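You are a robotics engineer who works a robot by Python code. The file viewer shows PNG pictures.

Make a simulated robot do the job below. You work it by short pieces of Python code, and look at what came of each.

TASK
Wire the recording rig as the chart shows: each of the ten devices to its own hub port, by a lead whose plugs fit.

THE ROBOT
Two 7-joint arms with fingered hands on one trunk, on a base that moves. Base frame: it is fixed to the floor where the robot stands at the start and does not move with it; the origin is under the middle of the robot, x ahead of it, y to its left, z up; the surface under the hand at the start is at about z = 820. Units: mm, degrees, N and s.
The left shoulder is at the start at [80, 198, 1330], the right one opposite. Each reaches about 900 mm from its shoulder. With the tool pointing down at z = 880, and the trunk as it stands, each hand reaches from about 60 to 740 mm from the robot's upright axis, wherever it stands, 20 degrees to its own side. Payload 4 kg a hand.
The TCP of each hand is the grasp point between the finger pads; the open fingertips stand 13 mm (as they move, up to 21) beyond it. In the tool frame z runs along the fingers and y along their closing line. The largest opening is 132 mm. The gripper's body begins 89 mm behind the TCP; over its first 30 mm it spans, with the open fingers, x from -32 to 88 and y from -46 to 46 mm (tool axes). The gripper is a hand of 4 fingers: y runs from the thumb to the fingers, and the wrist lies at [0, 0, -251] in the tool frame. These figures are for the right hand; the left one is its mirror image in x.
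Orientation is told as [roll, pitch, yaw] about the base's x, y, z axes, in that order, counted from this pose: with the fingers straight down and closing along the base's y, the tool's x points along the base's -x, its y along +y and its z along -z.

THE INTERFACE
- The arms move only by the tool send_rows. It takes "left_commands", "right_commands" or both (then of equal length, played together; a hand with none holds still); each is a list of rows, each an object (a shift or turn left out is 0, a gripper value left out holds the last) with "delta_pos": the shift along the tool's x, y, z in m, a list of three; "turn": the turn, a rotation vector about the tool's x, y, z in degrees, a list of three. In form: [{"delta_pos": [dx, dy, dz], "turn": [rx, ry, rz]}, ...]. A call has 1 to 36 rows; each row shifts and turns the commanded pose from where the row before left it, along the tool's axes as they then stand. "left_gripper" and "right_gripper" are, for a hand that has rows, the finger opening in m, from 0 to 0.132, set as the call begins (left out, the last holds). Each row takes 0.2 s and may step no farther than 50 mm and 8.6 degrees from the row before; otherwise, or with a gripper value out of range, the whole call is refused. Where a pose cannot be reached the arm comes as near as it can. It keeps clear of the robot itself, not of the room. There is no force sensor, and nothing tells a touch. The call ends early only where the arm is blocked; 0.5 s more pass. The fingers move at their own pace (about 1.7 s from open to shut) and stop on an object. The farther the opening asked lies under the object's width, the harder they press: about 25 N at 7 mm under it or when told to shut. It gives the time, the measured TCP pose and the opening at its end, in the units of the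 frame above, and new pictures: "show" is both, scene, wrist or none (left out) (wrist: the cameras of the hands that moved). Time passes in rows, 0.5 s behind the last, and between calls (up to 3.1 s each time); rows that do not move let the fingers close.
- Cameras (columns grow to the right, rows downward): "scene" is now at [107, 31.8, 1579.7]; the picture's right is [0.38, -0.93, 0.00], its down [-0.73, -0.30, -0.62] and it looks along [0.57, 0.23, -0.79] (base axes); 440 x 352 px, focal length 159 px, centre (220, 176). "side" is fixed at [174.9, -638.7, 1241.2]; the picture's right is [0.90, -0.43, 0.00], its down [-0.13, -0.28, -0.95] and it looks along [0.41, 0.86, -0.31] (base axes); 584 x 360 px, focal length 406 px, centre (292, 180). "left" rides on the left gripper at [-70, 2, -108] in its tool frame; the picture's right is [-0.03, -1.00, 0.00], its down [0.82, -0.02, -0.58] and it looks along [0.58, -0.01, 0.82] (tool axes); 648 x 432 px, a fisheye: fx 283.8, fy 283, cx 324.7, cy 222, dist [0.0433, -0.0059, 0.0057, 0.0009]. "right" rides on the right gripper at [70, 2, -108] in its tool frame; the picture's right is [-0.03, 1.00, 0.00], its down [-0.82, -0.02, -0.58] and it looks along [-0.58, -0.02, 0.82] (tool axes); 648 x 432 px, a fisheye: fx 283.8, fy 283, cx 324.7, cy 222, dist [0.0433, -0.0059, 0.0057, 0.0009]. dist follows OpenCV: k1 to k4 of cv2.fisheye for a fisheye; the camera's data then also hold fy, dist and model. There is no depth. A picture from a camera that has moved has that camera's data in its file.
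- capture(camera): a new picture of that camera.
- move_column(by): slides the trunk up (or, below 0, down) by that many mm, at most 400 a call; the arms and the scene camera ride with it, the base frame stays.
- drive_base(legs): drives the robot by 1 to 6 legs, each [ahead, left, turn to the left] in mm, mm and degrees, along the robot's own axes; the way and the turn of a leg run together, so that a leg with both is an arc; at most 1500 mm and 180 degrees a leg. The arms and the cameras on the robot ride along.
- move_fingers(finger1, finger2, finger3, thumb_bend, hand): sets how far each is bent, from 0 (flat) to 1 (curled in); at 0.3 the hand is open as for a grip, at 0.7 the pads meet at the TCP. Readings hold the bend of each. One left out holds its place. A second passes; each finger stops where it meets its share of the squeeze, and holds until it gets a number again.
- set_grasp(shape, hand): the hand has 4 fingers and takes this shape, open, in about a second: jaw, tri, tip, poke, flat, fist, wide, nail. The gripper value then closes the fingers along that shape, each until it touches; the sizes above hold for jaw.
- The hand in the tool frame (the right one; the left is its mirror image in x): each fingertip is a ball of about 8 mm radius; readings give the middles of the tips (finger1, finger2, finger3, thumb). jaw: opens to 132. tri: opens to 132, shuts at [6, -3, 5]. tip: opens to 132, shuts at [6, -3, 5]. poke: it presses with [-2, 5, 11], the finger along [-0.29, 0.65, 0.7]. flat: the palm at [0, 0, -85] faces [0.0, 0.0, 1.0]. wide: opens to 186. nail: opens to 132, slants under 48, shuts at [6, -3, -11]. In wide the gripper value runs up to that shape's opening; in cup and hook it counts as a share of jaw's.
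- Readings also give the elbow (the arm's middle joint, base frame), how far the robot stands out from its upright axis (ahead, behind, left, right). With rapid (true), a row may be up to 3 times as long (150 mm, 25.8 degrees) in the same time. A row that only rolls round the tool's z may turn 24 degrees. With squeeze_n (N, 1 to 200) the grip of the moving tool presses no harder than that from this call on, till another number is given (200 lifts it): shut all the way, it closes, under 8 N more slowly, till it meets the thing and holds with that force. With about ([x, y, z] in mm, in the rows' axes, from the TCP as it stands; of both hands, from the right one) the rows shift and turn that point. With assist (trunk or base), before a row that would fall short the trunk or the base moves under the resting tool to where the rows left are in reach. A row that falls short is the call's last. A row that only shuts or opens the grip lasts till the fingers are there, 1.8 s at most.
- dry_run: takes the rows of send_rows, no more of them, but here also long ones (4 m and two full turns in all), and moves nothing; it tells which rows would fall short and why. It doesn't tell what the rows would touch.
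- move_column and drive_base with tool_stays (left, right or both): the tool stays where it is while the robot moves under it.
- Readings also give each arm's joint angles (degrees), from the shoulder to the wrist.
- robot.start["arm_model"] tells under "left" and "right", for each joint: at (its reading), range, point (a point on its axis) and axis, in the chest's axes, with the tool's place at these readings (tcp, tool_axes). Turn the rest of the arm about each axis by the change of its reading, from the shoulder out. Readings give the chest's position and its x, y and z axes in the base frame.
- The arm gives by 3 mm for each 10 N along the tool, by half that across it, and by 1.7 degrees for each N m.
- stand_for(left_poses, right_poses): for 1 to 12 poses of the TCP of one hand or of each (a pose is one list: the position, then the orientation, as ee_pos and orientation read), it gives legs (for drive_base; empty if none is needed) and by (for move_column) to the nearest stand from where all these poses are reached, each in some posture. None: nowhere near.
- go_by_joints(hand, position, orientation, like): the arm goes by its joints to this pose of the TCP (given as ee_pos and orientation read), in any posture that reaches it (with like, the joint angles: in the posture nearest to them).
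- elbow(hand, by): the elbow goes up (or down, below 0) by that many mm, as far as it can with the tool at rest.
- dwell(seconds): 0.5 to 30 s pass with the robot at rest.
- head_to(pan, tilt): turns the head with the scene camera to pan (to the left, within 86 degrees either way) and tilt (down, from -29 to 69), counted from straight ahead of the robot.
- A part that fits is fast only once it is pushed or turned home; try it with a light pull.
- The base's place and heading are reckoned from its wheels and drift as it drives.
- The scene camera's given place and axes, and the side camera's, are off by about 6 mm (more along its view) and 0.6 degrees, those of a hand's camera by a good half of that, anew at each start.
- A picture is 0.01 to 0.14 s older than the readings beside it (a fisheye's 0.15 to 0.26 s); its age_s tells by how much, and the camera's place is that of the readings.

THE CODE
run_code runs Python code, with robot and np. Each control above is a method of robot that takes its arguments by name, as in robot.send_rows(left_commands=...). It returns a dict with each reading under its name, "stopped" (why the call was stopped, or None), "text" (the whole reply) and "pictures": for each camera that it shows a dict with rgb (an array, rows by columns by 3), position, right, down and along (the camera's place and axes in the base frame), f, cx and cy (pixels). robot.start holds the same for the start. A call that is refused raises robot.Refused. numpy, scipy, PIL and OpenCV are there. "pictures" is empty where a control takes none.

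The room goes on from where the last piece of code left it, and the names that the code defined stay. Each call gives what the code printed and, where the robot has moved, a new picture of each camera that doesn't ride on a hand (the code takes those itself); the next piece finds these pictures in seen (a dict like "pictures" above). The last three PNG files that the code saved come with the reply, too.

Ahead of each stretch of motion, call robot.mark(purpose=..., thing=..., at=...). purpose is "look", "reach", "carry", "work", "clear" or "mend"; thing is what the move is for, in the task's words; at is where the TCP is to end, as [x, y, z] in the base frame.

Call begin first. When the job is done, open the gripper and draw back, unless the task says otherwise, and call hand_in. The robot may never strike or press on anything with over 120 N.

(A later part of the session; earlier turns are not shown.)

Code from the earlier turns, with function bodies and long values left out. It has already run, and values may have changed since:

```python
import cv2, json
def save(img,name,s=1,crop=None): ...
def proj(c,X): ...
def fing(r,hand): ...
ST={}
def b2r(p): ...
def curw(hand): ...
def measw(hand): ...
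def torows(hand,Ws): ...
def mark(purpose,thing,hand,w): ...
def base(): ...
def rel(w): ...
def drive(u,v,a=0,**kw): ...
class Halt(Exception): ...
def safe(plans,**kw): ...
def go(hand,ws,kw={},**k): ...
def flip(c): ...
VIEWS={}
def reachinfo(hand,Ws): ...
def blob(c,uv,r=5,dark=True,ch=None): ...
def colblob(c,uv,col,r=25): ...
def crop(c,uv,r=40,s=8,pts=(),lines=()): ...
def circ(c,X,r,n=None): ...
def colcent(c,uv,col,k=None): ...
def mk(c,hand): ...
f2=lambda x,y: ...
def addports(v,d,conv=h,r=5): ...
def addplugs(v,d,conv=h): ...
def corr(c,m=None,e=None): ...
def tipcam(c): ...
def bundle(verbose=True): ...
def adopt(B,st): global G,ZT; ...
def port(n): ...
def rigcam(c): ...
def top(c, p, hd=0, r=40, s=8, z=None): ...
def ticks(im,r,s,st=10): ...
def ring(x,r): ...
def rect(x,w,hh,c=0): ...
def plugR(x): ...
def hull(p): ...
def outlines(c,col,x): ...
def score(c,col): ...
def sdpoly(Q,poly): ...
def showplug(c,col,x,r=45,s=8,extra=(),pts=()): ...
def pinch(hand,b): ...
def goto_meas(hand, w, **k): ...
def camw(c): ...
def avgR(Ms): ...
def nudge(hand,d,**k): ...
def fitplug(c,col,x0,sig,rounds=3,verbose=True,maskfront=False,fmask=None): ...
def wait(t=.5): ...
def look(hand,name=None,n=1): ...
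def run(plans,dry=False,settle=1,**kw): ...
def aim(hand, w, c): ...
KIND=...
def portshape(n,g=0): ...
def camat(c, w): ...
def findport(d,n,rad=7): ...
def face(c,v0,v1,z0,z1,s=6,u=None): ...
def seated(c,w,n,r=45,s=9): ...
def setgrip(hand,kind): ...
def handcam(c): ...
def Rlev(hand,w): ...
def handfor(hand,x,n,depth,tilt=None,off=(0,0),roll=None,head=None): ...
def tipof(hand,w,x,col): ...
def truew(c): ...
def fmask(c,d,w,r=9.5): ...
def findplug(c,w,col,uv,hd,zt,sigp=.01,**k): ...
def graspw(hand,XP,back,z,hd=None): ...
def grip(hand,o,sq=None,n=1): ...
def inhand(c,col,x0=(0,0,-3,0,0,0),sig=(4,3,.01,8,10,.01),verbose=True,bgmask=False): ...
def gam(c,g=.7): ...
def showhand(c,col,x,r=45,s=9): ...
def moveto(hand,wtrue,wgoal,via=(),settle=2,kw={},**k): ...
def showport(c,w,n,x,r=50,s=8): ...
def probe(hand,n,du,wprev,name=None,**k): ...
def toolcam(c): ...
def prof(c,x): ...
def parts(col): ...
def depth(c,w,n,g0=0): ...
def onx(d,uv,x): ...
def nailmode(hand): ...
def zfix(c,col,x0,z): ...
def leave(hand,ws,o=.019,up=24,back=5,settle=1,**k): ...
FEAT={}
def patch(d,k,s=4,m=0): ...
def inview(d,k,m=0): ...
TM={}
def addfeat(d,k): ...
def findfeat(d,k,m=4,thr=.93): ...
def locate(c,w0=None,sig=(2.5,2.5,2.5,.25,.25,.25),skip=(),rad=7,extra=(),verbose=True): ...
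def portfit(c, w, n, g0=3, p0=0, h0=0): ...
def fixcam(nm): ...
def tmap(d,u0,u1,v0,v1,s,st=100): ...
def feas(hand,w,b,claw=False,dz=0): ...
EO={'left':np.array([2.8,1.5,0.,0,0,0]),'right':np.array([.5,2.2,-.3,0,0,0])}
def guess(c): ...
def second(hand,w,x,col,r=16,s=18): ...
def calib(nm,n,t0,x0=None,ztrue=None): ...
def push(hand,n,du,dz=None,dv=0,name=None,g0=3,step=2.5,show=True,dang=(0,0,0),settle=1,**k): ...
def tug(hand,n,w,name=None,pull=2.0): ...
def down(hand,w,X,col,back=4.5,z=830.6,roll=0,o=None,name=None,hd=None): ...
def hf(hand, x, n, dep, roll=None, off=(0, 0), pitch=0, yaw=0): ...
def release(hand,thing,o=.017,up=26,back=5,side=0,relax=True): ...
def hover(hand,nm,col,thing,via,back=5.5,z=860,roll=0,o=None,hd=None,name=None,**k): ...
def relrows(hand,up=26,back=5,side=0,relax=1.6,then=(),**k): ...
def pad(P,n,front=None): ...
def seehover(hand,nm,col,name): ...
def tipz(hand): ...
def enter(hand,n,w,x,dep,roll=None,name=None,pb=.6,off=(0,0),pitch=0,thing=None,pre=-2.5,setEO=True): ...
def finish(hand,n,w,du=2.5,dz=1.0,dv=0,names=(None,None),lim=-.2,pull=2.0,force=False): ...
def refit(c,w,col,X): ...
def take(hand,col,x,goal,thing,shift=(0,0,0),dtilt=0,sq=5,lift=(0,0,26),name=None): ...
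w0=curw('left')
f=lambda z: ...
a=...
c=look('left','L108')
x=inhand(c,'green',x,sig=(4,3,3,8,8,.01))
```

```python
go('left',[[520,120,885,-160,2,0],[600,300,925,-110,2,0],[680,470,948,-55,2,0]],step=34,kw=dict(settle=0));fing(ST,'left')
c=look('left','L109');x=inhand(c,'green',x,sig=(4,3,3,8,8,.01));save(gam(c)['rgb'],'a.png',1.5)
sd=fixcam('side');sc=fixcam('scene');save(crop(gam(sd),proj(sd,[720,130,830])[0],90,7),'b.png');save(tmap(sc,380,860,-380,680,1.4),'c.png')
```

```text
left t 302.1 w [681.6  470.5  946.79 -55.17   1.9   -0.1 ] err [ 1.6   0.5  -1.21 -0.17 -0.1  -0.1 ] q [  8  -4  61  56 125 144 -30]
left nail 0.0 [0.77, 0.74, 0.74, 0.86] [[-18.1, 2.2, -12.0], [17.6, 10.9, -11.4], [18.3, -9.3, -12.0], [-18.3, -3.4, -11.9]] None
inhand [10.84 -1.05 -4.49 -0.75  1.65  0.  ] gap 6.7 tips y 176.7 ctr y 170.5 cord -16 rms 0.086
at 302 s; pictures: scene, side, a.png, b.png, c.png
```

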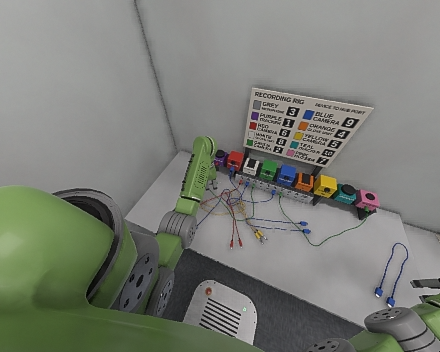

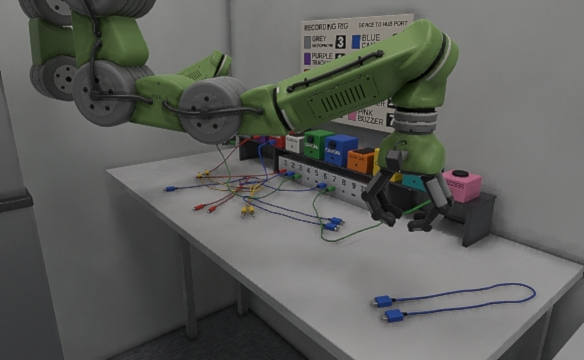

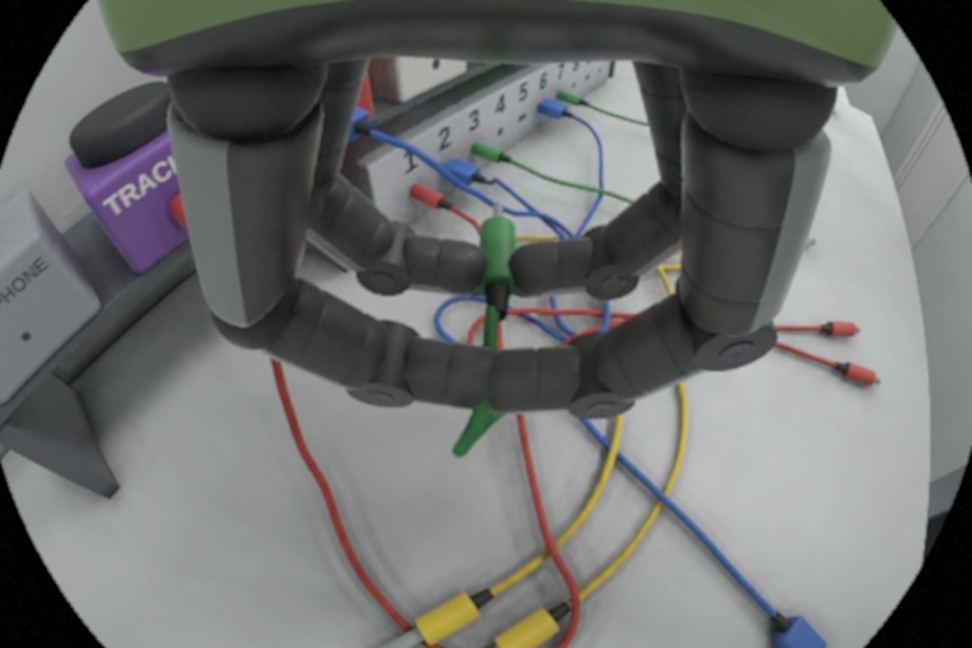

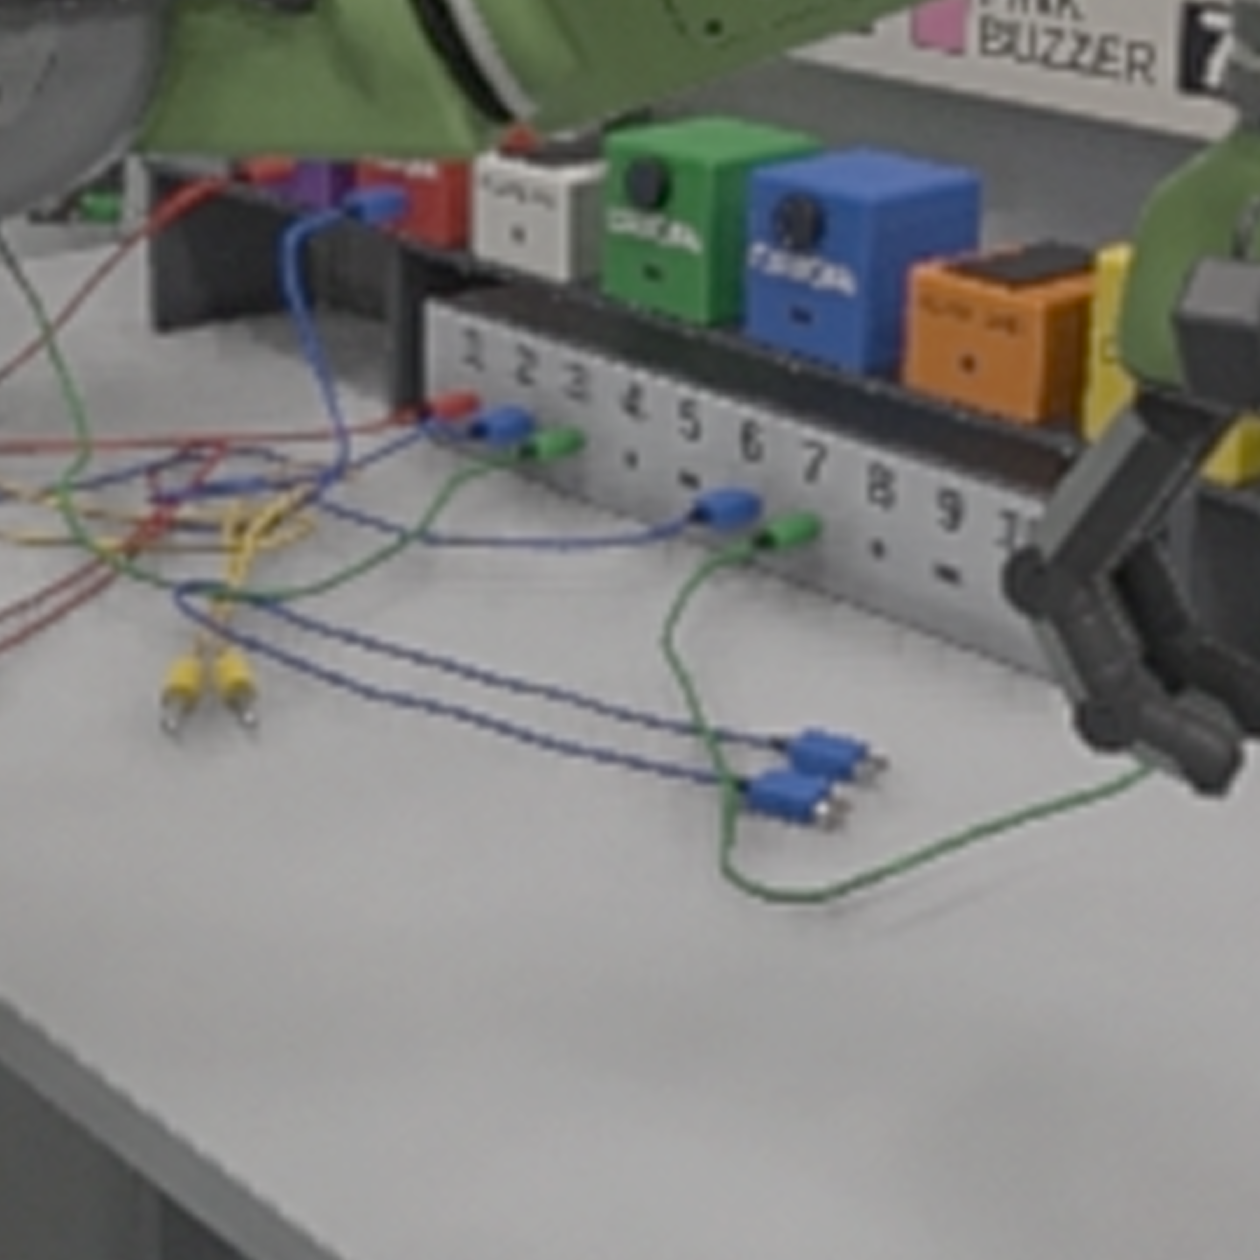

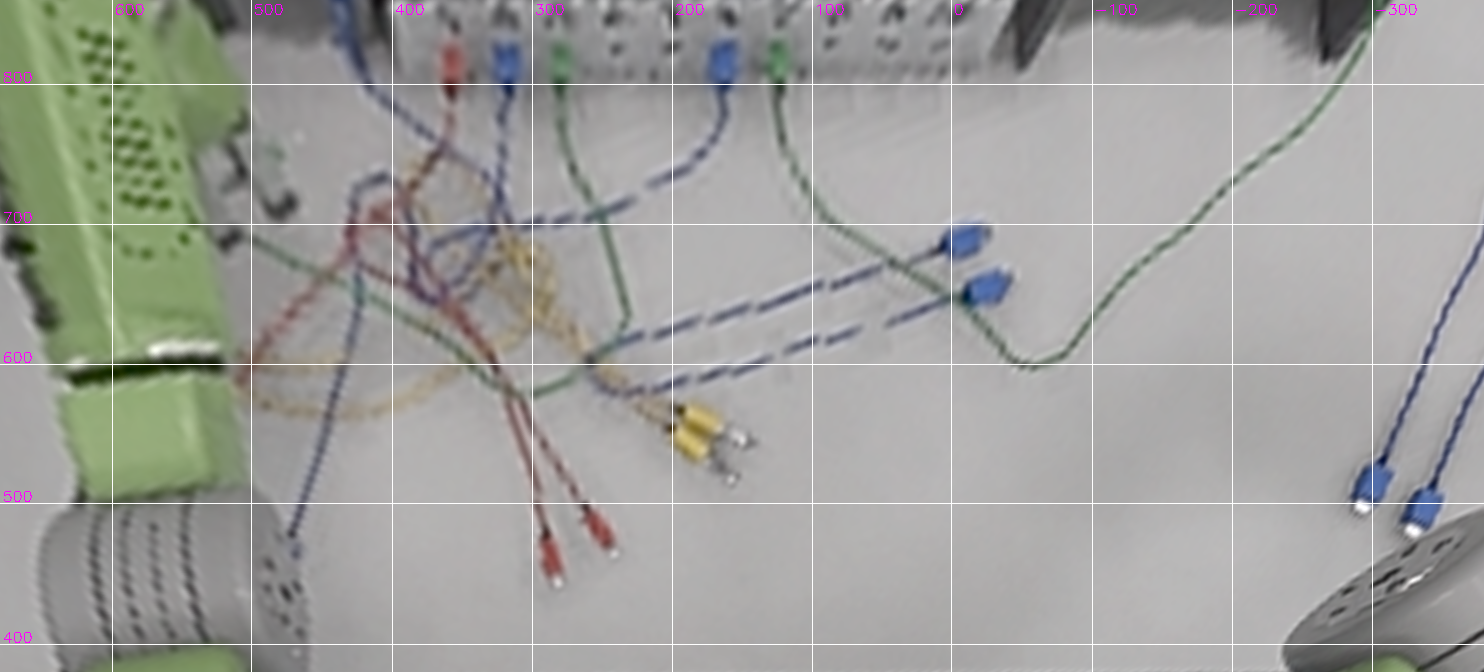

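```python
x=np.array([9.3,-.85,-3.1,0,1.2,0]);xa=x-[0,0,0,0,.6,0]
wg=hf('left',xa,'grey',-11,roll=0);print(wg,feas('left',wg,base()[0]))
EO['left'][:3]=[3.5,2,-1]
go('left',[[730,570,950,-18,2,0],wg-EO['left']+[-14,0,2,-1,0,0],wg-EO['left']],step=30,kw=dict(settle=1));fing(ST,'left')
c=look('left','L110');w=locate(c,guess(c))
x=inhand(c,'green',x,sig=(4,3,3,8,8,.01));print(tipof('left',w,x,'green')-port('grey'))
save(showport(c,w,'grey',x),'a.png');save(gam(c)['rgb'],'b.png',1.5)
sc=fixcam('scene');save(tmap(sc,380,860,-380,680,1.4),'c.png')
```

```text
[781.45 603.76 942.21  -0.     1.4    0.  ] (np.float64(579.7169332342603), np.float64(18.535192735141592), np.float64(30.464807264858408))
left t 304.6 w [780.23 600.84 940.57   0.04   1.2    0.1 ] err [ 2.28 -0.92 -2.64  0.04 -0.2   0.1 ] q [ 18  32  27  46 133 132  24]
left nail 0.0 [0.77, 0.74, 0.74, 0.86] [[-18.1, 2.2, -12.0], [17.6, 10.9, -11.4], [18.3, -9.3, -12.0], [-18.3, -3.4, -11.9]] None
loc [781.45 602.12 941.99  -0.18   1.29   0.11] +- [0.98 0.21 0.7 ] vs read [-1.26 -1.04  1.04] grey:0.0 d1:0.1
inhand [ 8.9  -0.76 -2.68  0.11  1.32  0.  ] gap 6.6 tips y 176.7 ctr y 170.7 cord -3 rms 0.07
[-11.41  -1.61   0.47]
at 305 s; pictures: scene, side, a.png, b.png, c.png
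```

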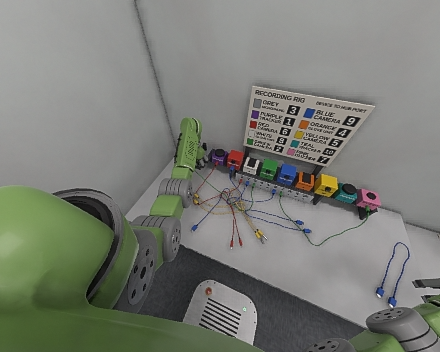

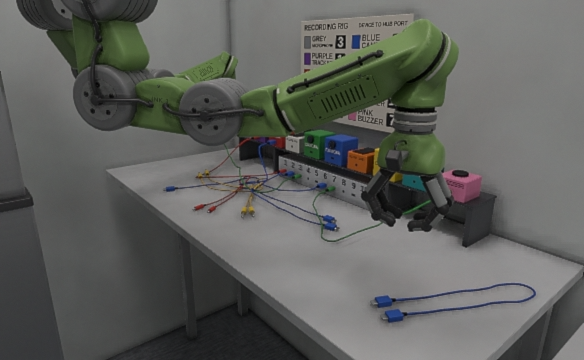

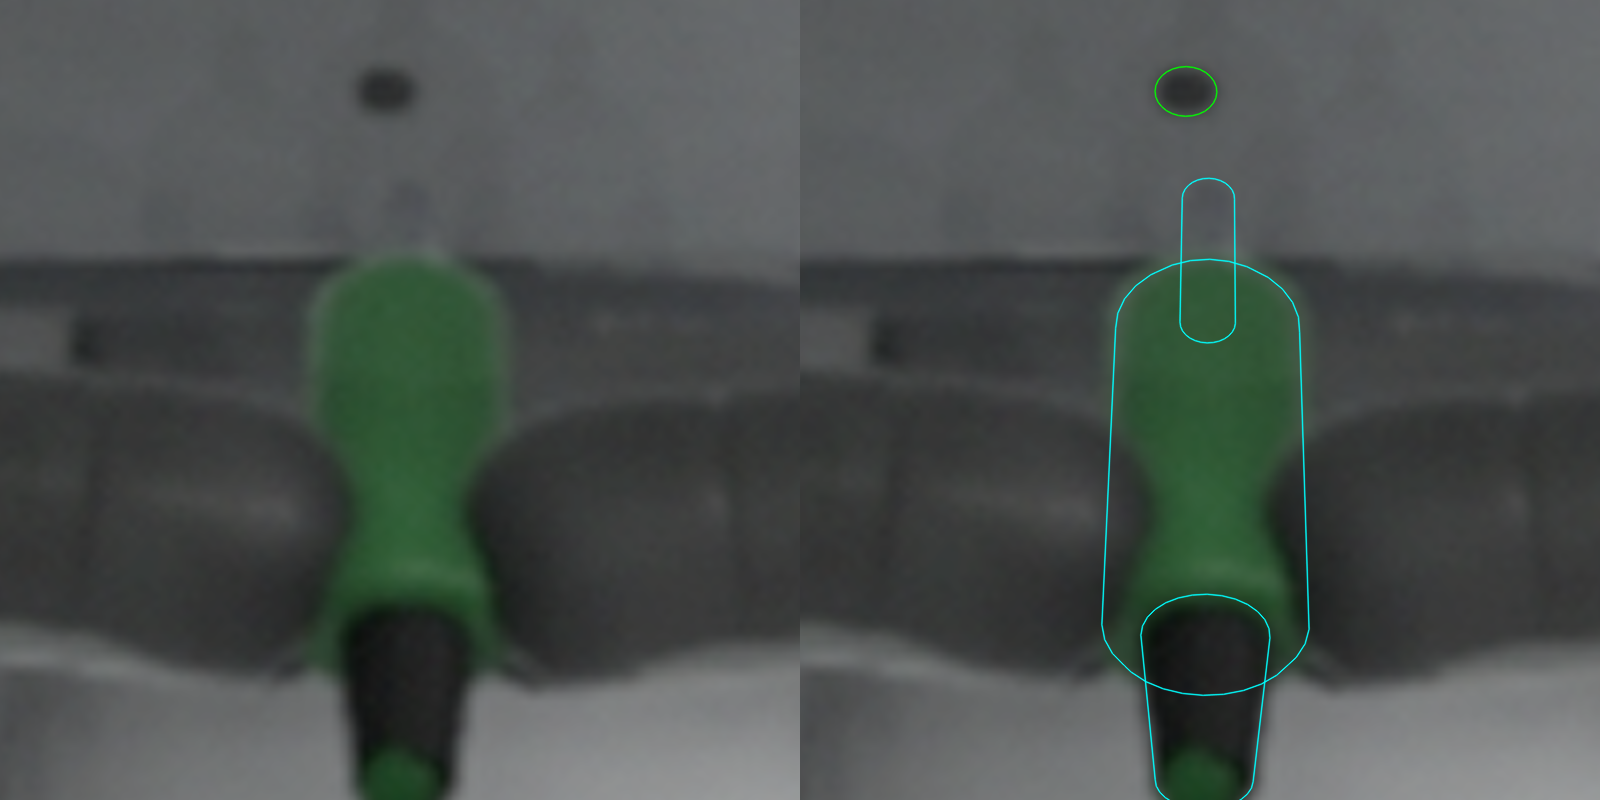

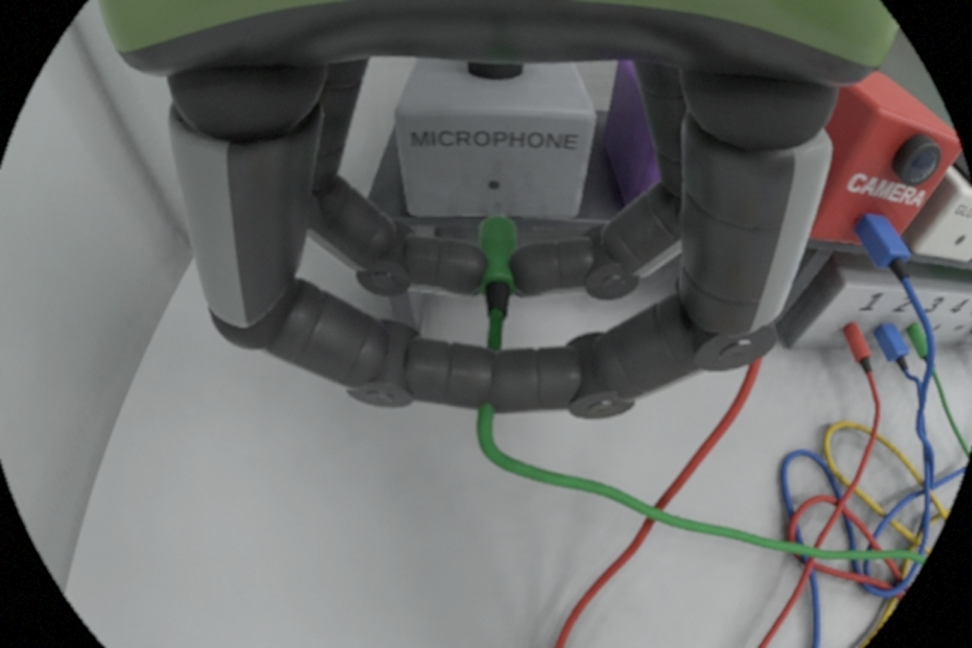

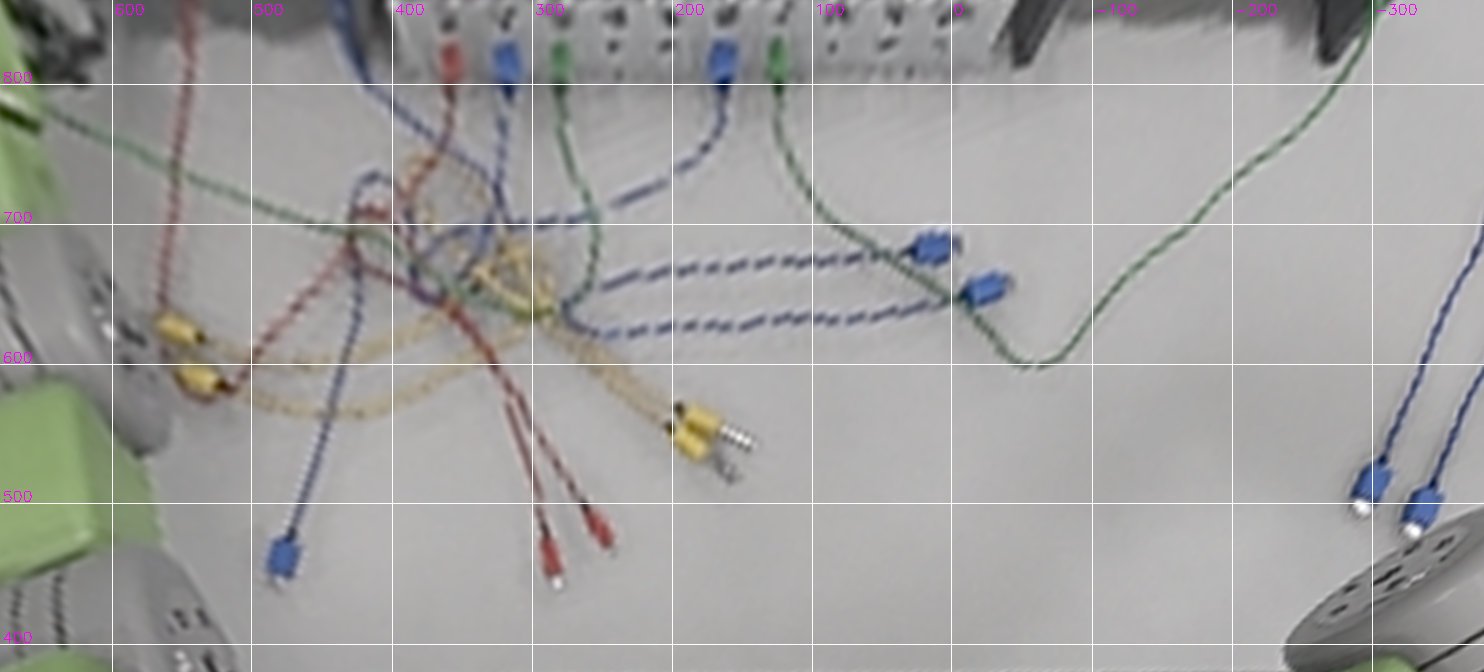

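```python
def plugobs(c,w,ns):
    d=camat(c,w);ex=[]
    for n in ns:
        X0=np.r_[port(n)-[12.5,0,0],0,0,0]
        try:
            X_=fitplug(d,KIND[n],X0,[2,2,.01,2,2,.01],rounds=2,verbose=False,fmask=fmask(c,d,w,8.5));ex.append((X0[:3],proj(d,X_[:3])[0]));print(n,(ex[-1][1]-proj(d,X0[:3])[0]).round(2),end='; ')
        except Exception as e: print(n,'fail',end='; ')
    print();return ex
d=camat(c,w);print(findport(d,'white',7),proj(d,port('white')))
ex=plugobs(c,w,['h1','h2','red'])
wb=locate(c,guess(c),extra=ex);print(tipof('left',wb,x,'green')-port('grey'))
d=camat(c,wb)
ls=[(proj(d,np.array([[G[1],v_,z_] for v_ in np.linspace(560,650,8)])),(0,255,255)) for z_ in (917,)]
save(np.hstack([crop(gam(d),proj(d,port('grey'))[0],80,5,[],ls),crop(gam(d),proj(d,port('h1'))[0]-[0,30],80,5,[proj(d,port(n))[0] for n in ['white','h1','h2','h3','red']])]),'a.png')
for k in ['L91','L96']:
    v=VIEWS[k];dd=camat(v,v['w']);print(k,findport(dd,'grey',7),proj(dd,port('grey')))
```

```text
None [[640.11 160.05]]
h1 [0.35 0.55]; h2 [1.05 0.56]; red [1.53 2.11]; 
loc [782.86 602.09 941.41  -0.13   0.82  -0.02] +- [0.57 0.18 0.52] vs read [ 0.14 -1.07  0.46] grey:0.0 d1:1.0
[-10.02  -1.61  -0.4 ]
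L91 (array([ 74.16, 149.81]), np.float64(0.009912625154940981), np.float64(-0.3091456225298996)) [[ 74.21 149.91]]
L96 (array([ 55.71, 164.65]), np.float64(0.018116380016074955), np.float64(-0.24771915001057976)) [[ 55.77 164.67]]
at 305 s; pictures: a.png
```

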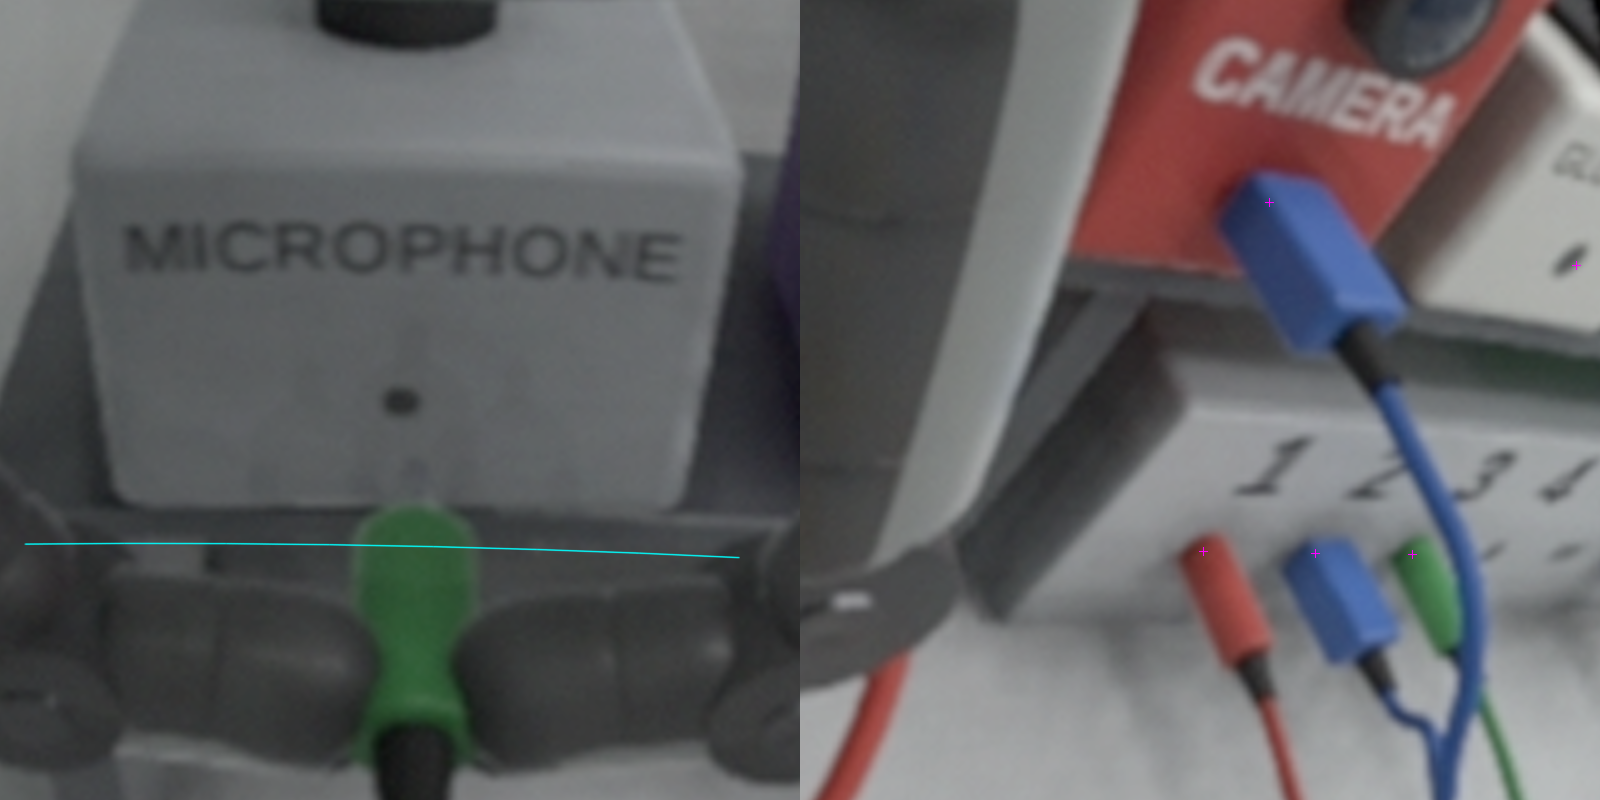

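```python
d=camat(c,w);p0=proj(d,port('white'))[0];g=c['rgb'].astype(float).mean(2)
x0,y0=int(round(p0[0])),int(round(p0[1]));sub=g[y0-5:y0+6,x0-4:x0+5];wt=np.clip(np.percentile(sub,70)-sub-8,0,None)
yy,xx=np.mgrid[y0-5:y0+6,x0-4:x0+5];uvw=np.array([(wt*xx).sum(),(wt*yy).sum()])/wt.sum()
p1=proj(d,port('grey'))[0];x0,y0=int(round(p1[0])),int(round(p1[1]));sub=g[y0-7:y0+8,x0-7:x0+8];wt=np.clip(np.percentile(sub,70)-sub-4,0,None);yy,xx=np.mgrid[y0-7:y0+8,x0-7:x0+8];o_=p1-np.array([(wt*xx).sum(),(wt*yy).sum()])/wt.sum()
print(p0,uvw+o_,o_)
wb=locate(c,guess(c),extra=[(port('white'),uvw+o_)]+ex[:2]);print(tipof('left',wb,x,'green')-port('grey'))
d=camat(c,wb);ims=[]
for n in ['red','h1','h2']:
    X_=fitplug(d,KIND[n],np.r_[port(n)-[13,0,0],0,0,0],[3,.01,.01,4,4,.01],rounds=3,verbose=False);print(n,'gap',G[1]-X_[0]-13,X_[3:]);ims.append(showplug(gam(d),KIND[n],np.r_[port(n)-[13,0,0],0,0,0],25,10)[:,500:])
save(np.hstack(ims),'a.png')
```

```text
[640.11 160.05] [640.06 160.11] [0.51 0.53]
loc [781.04 602.02 942.04  -0.07   1.57   0.19] +- [0.92 0.2  0.66] vs read [-1.67 -1.14  1.1 ] grey:0.0 d1:0.4
[-11.8   -1.63   0.71]
red gap 1.7323375105919467 [-2.21  1.43 -0.  ]
h1 gap -0.2805035843225596 [-4.01 -0.95  0.  ]
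h2 gap -0.2741459227299856 [ 3.98 -0.5   0.  ]
at 305 s; pictures: a.png
```

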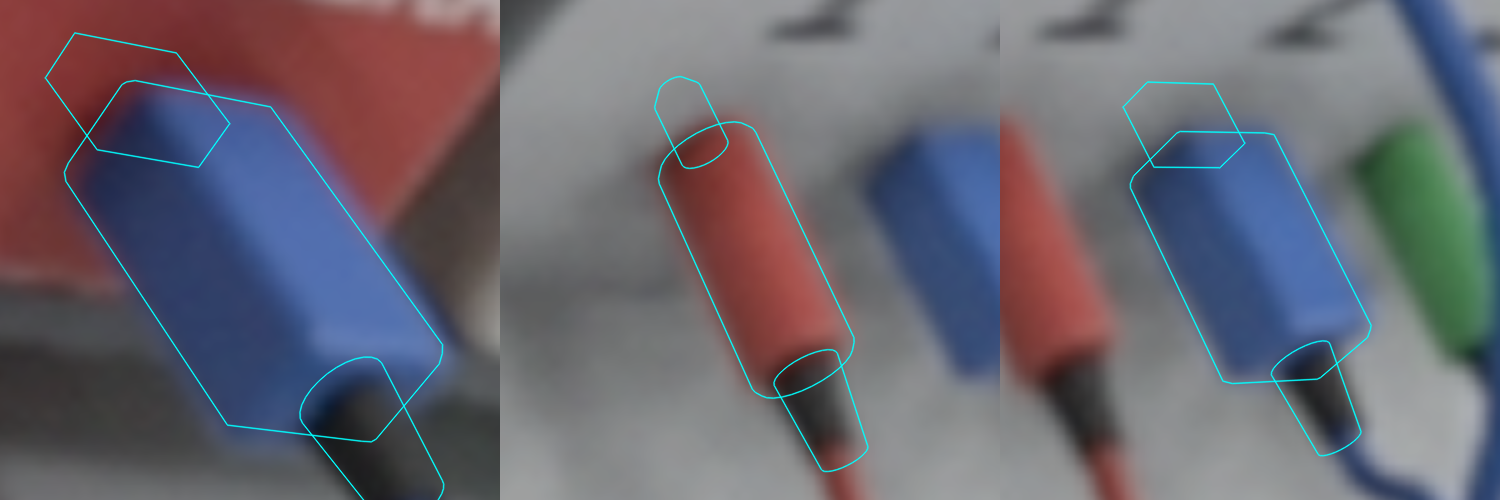

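```python
w=(w+wb)/2;addfeat(camat(c,w),'tgrey')
c,w,X,x2=enter('left','grey',w,x,5,roll=0,name='L111',off=(0,.2),thing='green lead plug into the grey microphone')
```

```text
EO [ 3.29  0.31 -1.19]
left t 306.3 w [796.29 602.35 941.41  -0.26   1.    -0.1 ] err [ 1.73 -1.03 -1.78 -0.28 -0.25  0.05] q [ 18  38  22  42 135 127  26]
no landmarks
grey gap 9.4 off [-1.23 -0.01] yaw,pitch,roll [-1.3 -0.6  0. ]
w [798.93 603.31 940.84  -0.12   1.14  -0.11] goal [797.86 603.69 942.    -0.11   1.28   0.  ] give [ 1.07 -0.38 -1.16]
inhand [ 8.51 -1.15 -2.6  -0.95  1.21  0.  ] gap 6.6 tips y 176.8 ctr y 171.1 cord -1 rms 0.071
tip [ 5.68 -1.27 -0.73]
at 306 s; pictures: scene, side, a.png
```

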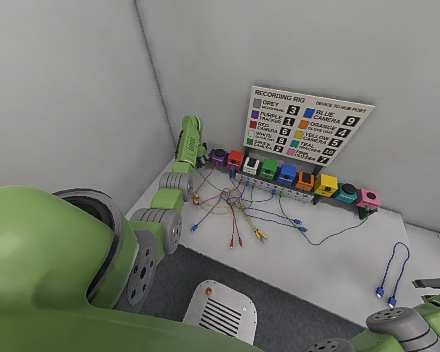

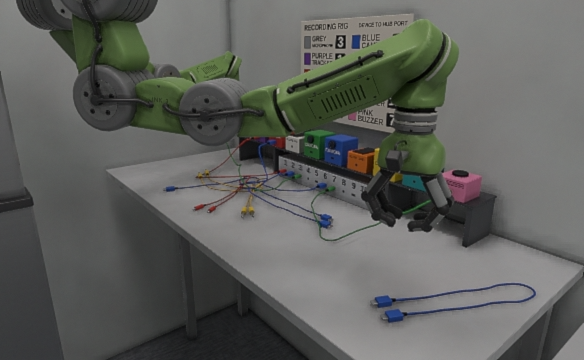

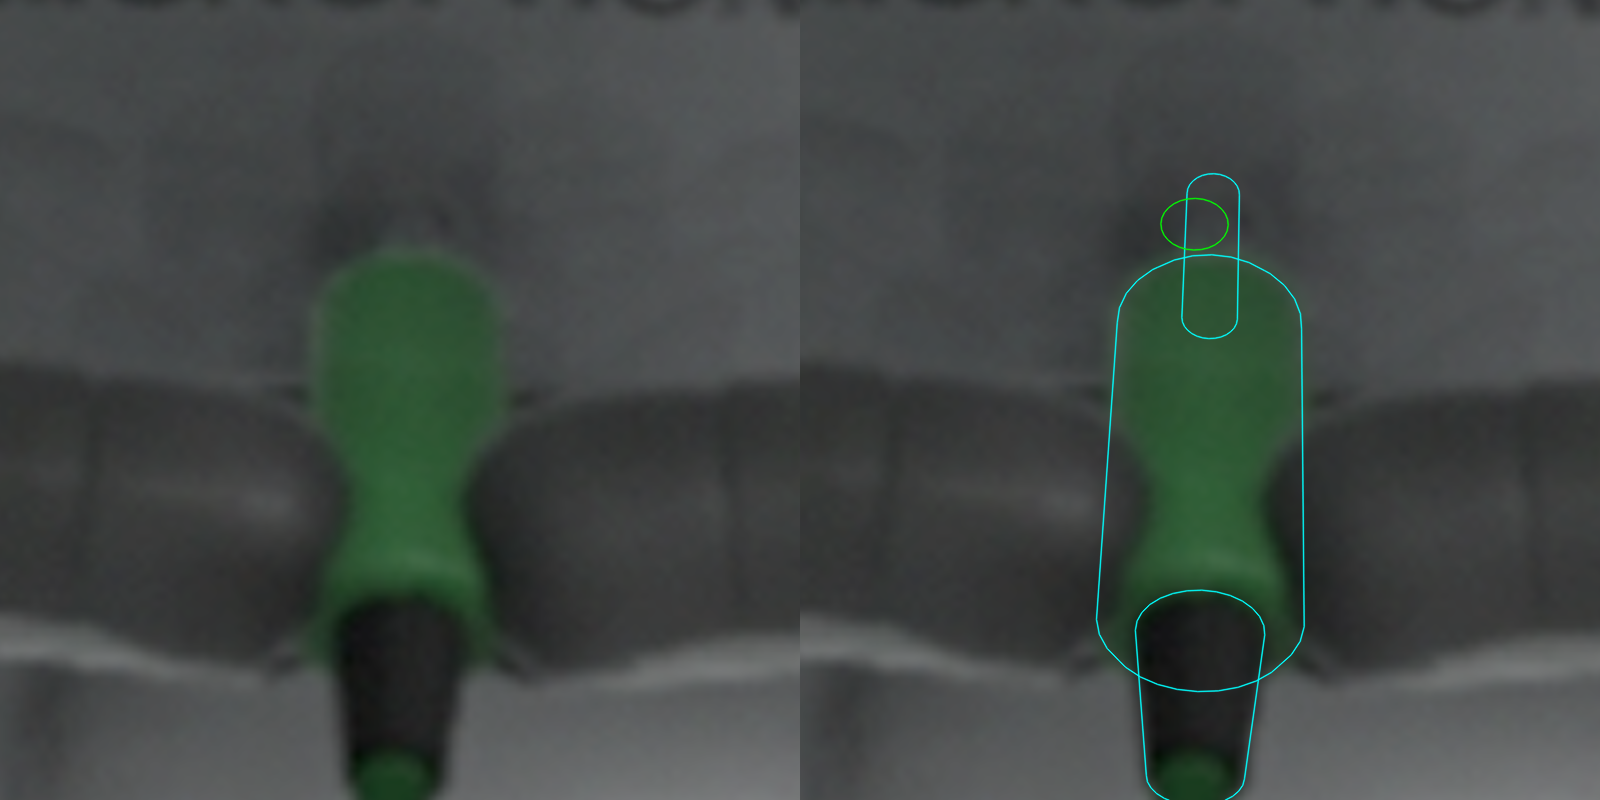

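```python
print(FEAT['tgrey'],FEAT['tred'])
d=camat(c,w);save(gam(c)['rgb'],'b.png',1.5)
a=TM['tgrey'][0];b=patch(d,'tgrey');print(a.shape,b.shape,TM['tgrey'][1],inview(d,'tgrey'))
save(np.clip(np.vstack([a,b]),0,255).astype(np.uint8) if a.ndim==3 else np.dstack([np.clip(np.vstack([a,b]),0,255).astype(np.uint8)]*3),'a.png',3)
```

```text
(array([828.72, 602.91, 959.51]), 32, 8) (array([828.72, 418.86, 959.51]), 32, 8)
(64, 256) (64, 256) 1.7393520045584887 1.8855218004697452
at 306 s; pictures: b.png, a.png
```

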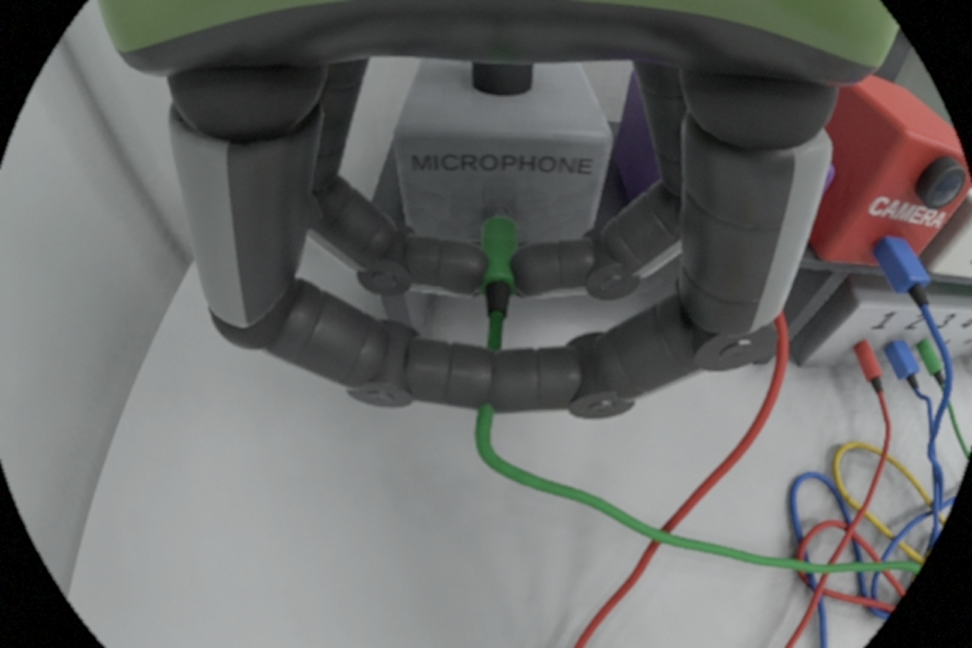

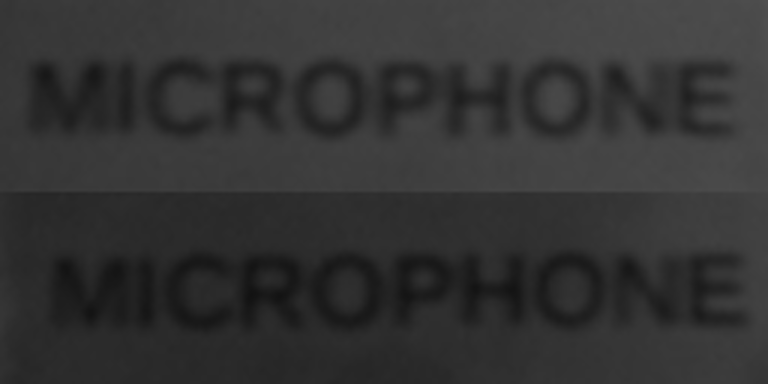

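```python
def findfeat(d,k,m=4,thr=.9):
    r_=inview(d,k,1)
    if r_<.55: return None
    g=patch(d,k,4,m);t,rt=TM[k];sg=4*.8*np.sqrt(abs(1/r_**2-1/rt**2))+.01
    if r_<rt: t=cv2.GaussianBlur(t,(0,0),sg)
    else: g=cv2.GaussianBlur(g,(0,0),sg)
    if k[0]=='t':
        hp=lambda a:a/(cv2.GaussianBlur(a,(0,0),9)+3);g,t=hp(g),hp(t);thr=.85
    else: thr=.93
    M=cv2.matchTemplate(g,t,cv2.TM_CCOEFF_NORMED);j,i=np.unravel_index(M.argmax(),M.shape)
    if M[j,i]<thr or min(i,j)==0 or max(i,j)==M.shape[0]-1: return None
    q=lambda a,b,c_:.5*(a-c_)/(a-2*b+c_)
    dv,dz=-(i+q(*M[j,i-1:i+2]))/4+m,-(j+q(*M[j-1:j+2,i]))/4+m
    return proj(d,FEAT[k][0]+[0,dv,dz])[0],M[j,i]
def addlabel(c,w,n):
    TM.pop('t'+n,None)
    for s_,dv in (('L',17),('R',-17)):
        FEAT['t'+n+s_]=(FEAT['t'+n][0]+[0,dv,0],14,7);addfeat(camat(c,w),'t'+n+s_)
addlabel(VIEWS['L110'],[781.25,602.07,942.01,-.12,1.43,.15],'grey');addlabel(VIEWS['L91'],VIEWS['L91']['w'],'red')
w=locate(c,guess(c),skip=['grey']);X=portfit(c,w,'grey',9);print((w-curw('left')-EO['left'])[:3]);save(showport(c,w,'grey',x2),'a.png')
for k in ['L92','L94','L95','L96']:
    v=VIEWS[k];ww=locate(v,v['w'],skip=['red']);portfit(v,ww,'red',0)
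```

```text
loc [797.9  604.94 941.6   -0.42   0.92   0.05] +- [0.51 0.12 0.36] vs read [-1.03  1.62  0.75] tgreyL:0.2 tgreyR:0.2 tredL:0.3 tredR:0.1 d1:0.3
grey gap 9.5 off [ 0.21 -0.  ] yaw,pitch,roll [-1.6 -0.1  0. ]
[ 0.04  1.25 -0.41]
loc [803.24 418.61 940.74  -0.15   2.7   -0.54] +- [0.09 0.1  0.08] vs read [0.01 0.15 0.09] h4:0.1 h5:0.1 h8:0.1 green:0.1 grey:0.2 d4:0.3 d6:0.3 tgreyL:0.3 tgreyR:0.2 tredL:0.0 tredR:0.0
red gap 7.0 off [ 0.33 -0.92] yaw,pitch,roll [0.4 0.2 0.1]
loc [811.96 418.23 941.18  -0.07   2.65  -0.69] +- [0.09 0.09 0.08] vs read [ 0.01 -0.07  0.12] h4:0.1 h5:0.1 h8:0.1 green:0.1 grey:0.3 d4:0.4 d6:0.3 tgreyL:0.4 tgreyR:0.2 tredL:0.0 tredR:0.0
red gap 0.2 off [ 0.13 -0.  ] yaw,pitch,roll [ 0.5 -1.3  0.6]
loc [812.53 418.14 941.29  -0.02   2.58  -0.71] +- [0.09 0.09 0.08] vs read [-0.01 -0.08  0.11] h4:0.1 h5:0.2 h8:0.0 green:0.1 grey:0.3 d4:0.4 d6:0.3 tgreyL:0.4 tgreyR:0.2 tredL:0.0 tredR:0.0
red gap 0.1 off [ 0.11 -0.01] yaw,pitch,roll [ 0.5 -1.1  0.9]
loc [811.44 418.45 940.35  -0.22   3.1   -0.51] +- [0.09 0.09 0.08] vs read [-0.02 -0.03  0.09] h4:0.1 h5:0.1 h8:0.1 green:0.1 grey:0.3 d4:0.3 d6:0.3 tgreyL:0.4 tgreyR:0.2 tredL:0.0 tredR:0.0
red gap 0.6 off [ 0.17 -0.  ] yaw,pitch,roll [ 0.4 -0.   1.1]
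at 306 s; pictures: a.png
```

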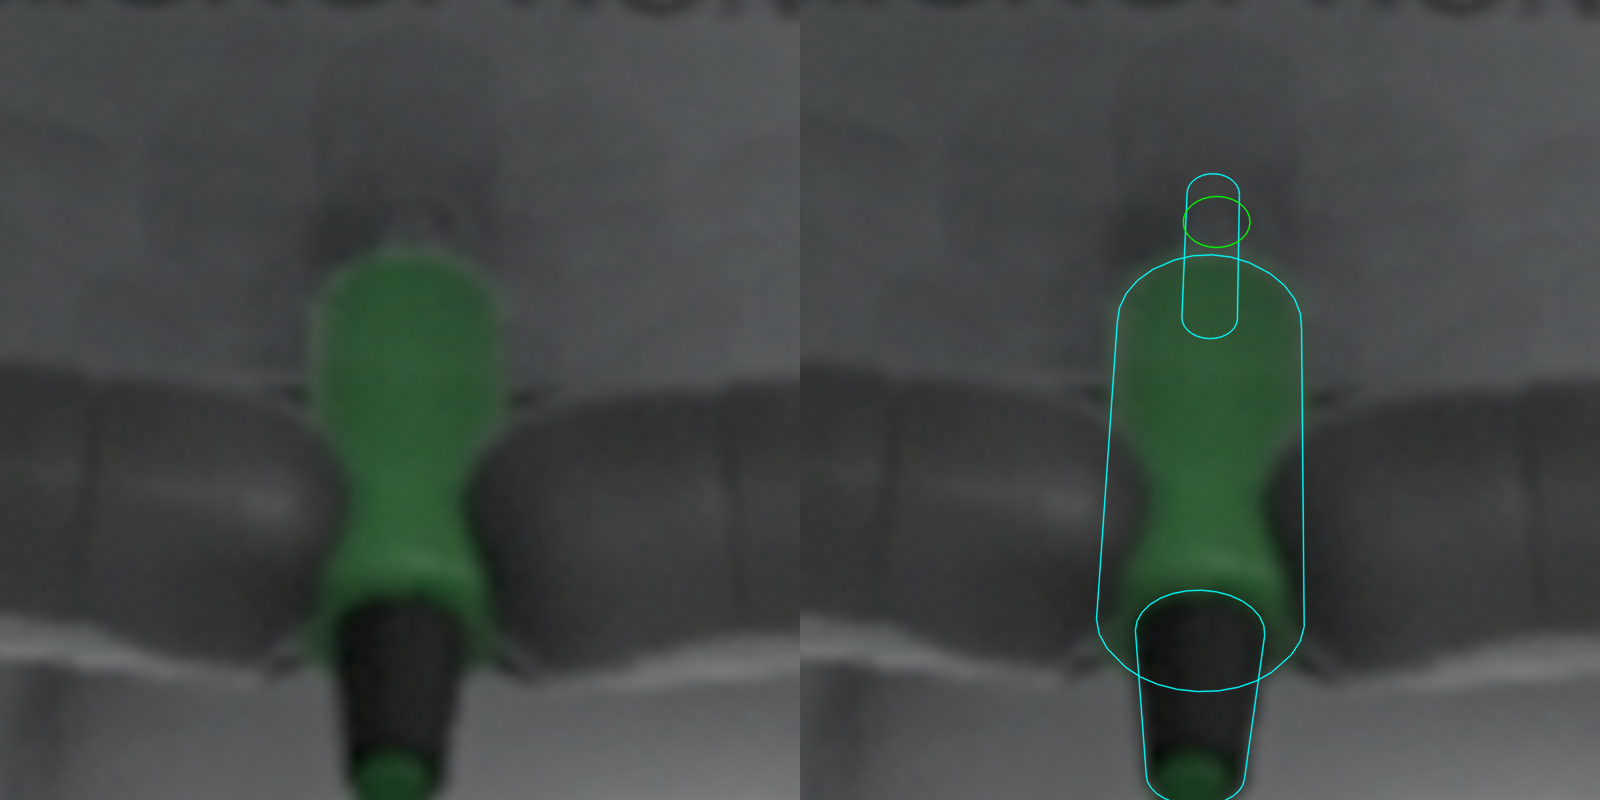

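```python
c,w,X=push('left','grey',15.5,dz=3.6,dv=-.4,name='L112',g0=0)
```

```text
left t 308.2 w [807.19 604.39 942.68  -0.17   0.9   -0.2 ] err [-2.87  1.4  -4.11 -0.18 -0.35 -0.05] q [ 17  44  18  39 137 124  29]
grey gap -0.9 off [0.19 0.  ] yaw,pitch,roll [-1.1 -0.2  0. ]
w [809.38 604.92 942.1   -0.32   0.71  -0.05] give [-4.   1.6 -3.5] ['d1', 'tgreyL', 'tgreyR', 'tredL'] [11.8 -9.8]
at 308 s; pictures: scene, side, a.png
```

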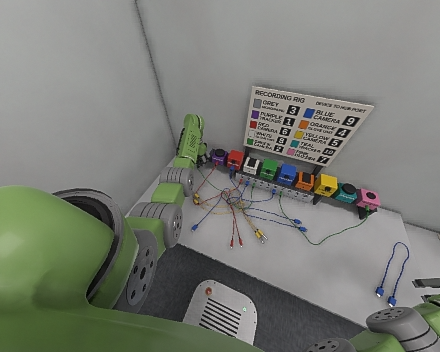

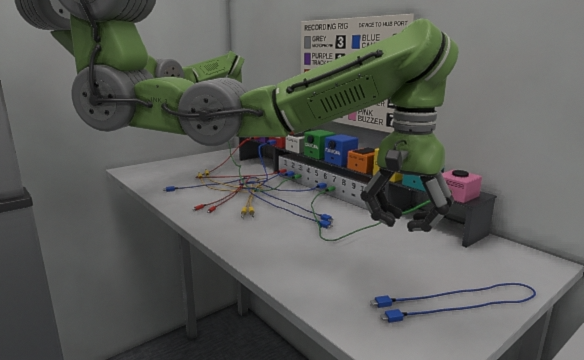

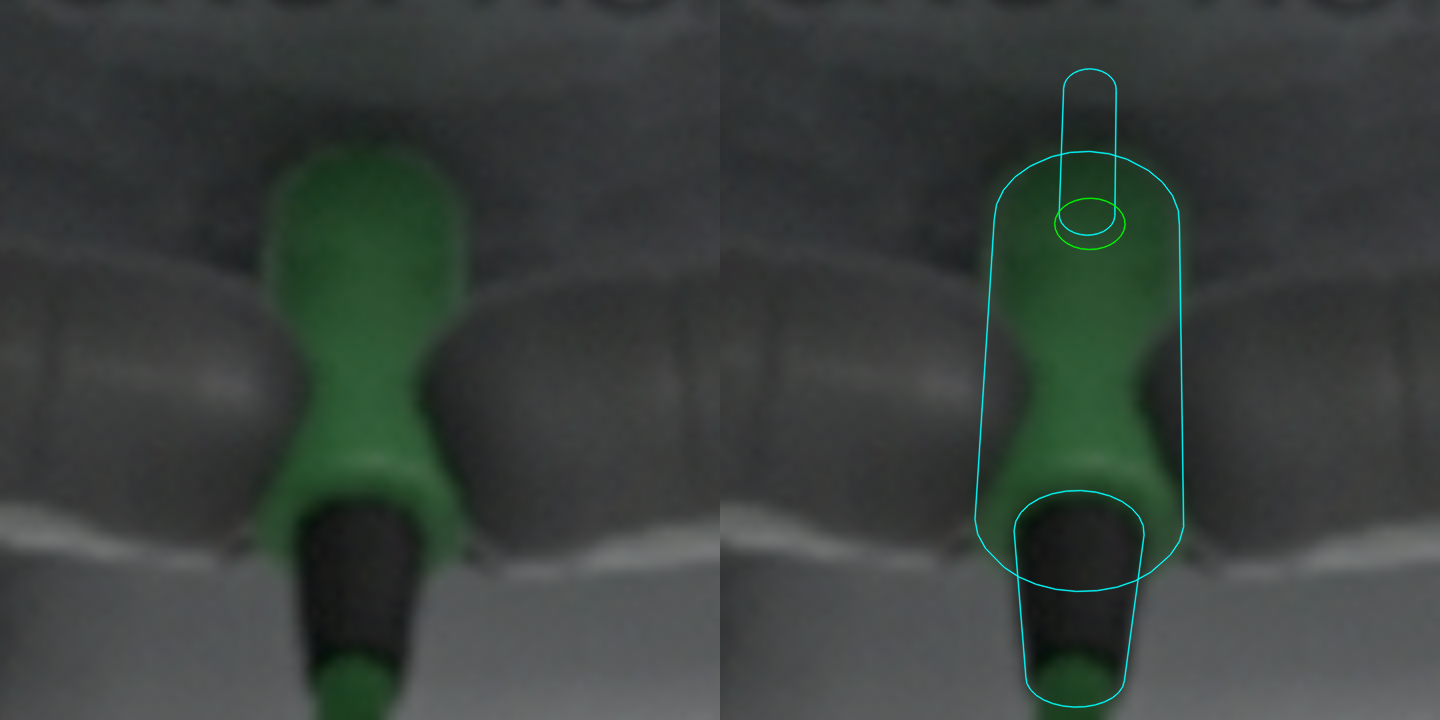

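```python
c,w2,X=tug('left','grey',w,'L113')
save(gam(c)['rgb'],'b.png',2)
def gapof(c,w,n,show=False,r=25,s=10):
    d=camat(c,w);X_=fitplug(d,KIND[n],np.r_[port(n)-[13,0,0],0,0,0],[3,.3,.3,4,4,.01],rounds=3,verbose=False,fmask=fmask(c,d,w,8.5));print(n,'gap %.1f'%(G[1]-X_[0]-13),(X_[1:3]-port(n)[1:]).round(1),X_[3:5].round(1))
    return showplug(gam(d),KIND[n],np.r_[port(n)-[12.5,0,0],0,0,0],r,s)
save(gapof(c,w2,'red',r=30,s=12),'a.png')
sc=fixcam('scene');save(tmap(sc,380,860,-380,680,1.4),'c.png')
```

```text
left t 309.1 w [805.02 602.56 940.64  -0.26   1.4    0.  ] err [ 0.93 -0.42 -1.85 -0.28  0.15  0.15] q [ 17  42  19  40 137 124  29]
grey gap -0.9 off [0.25 0.01] yaw,pitch,roll [-0.9  1.1  0. ]
tug: hand moved [-0.15  0.02 -0.43] give [1.8 1.6 0.4]
red gap 1.1 [-0.3 -0.2] [-3.   0.9]
at 309 s; pictures: scene, side, b.png, a.png, c.png
```

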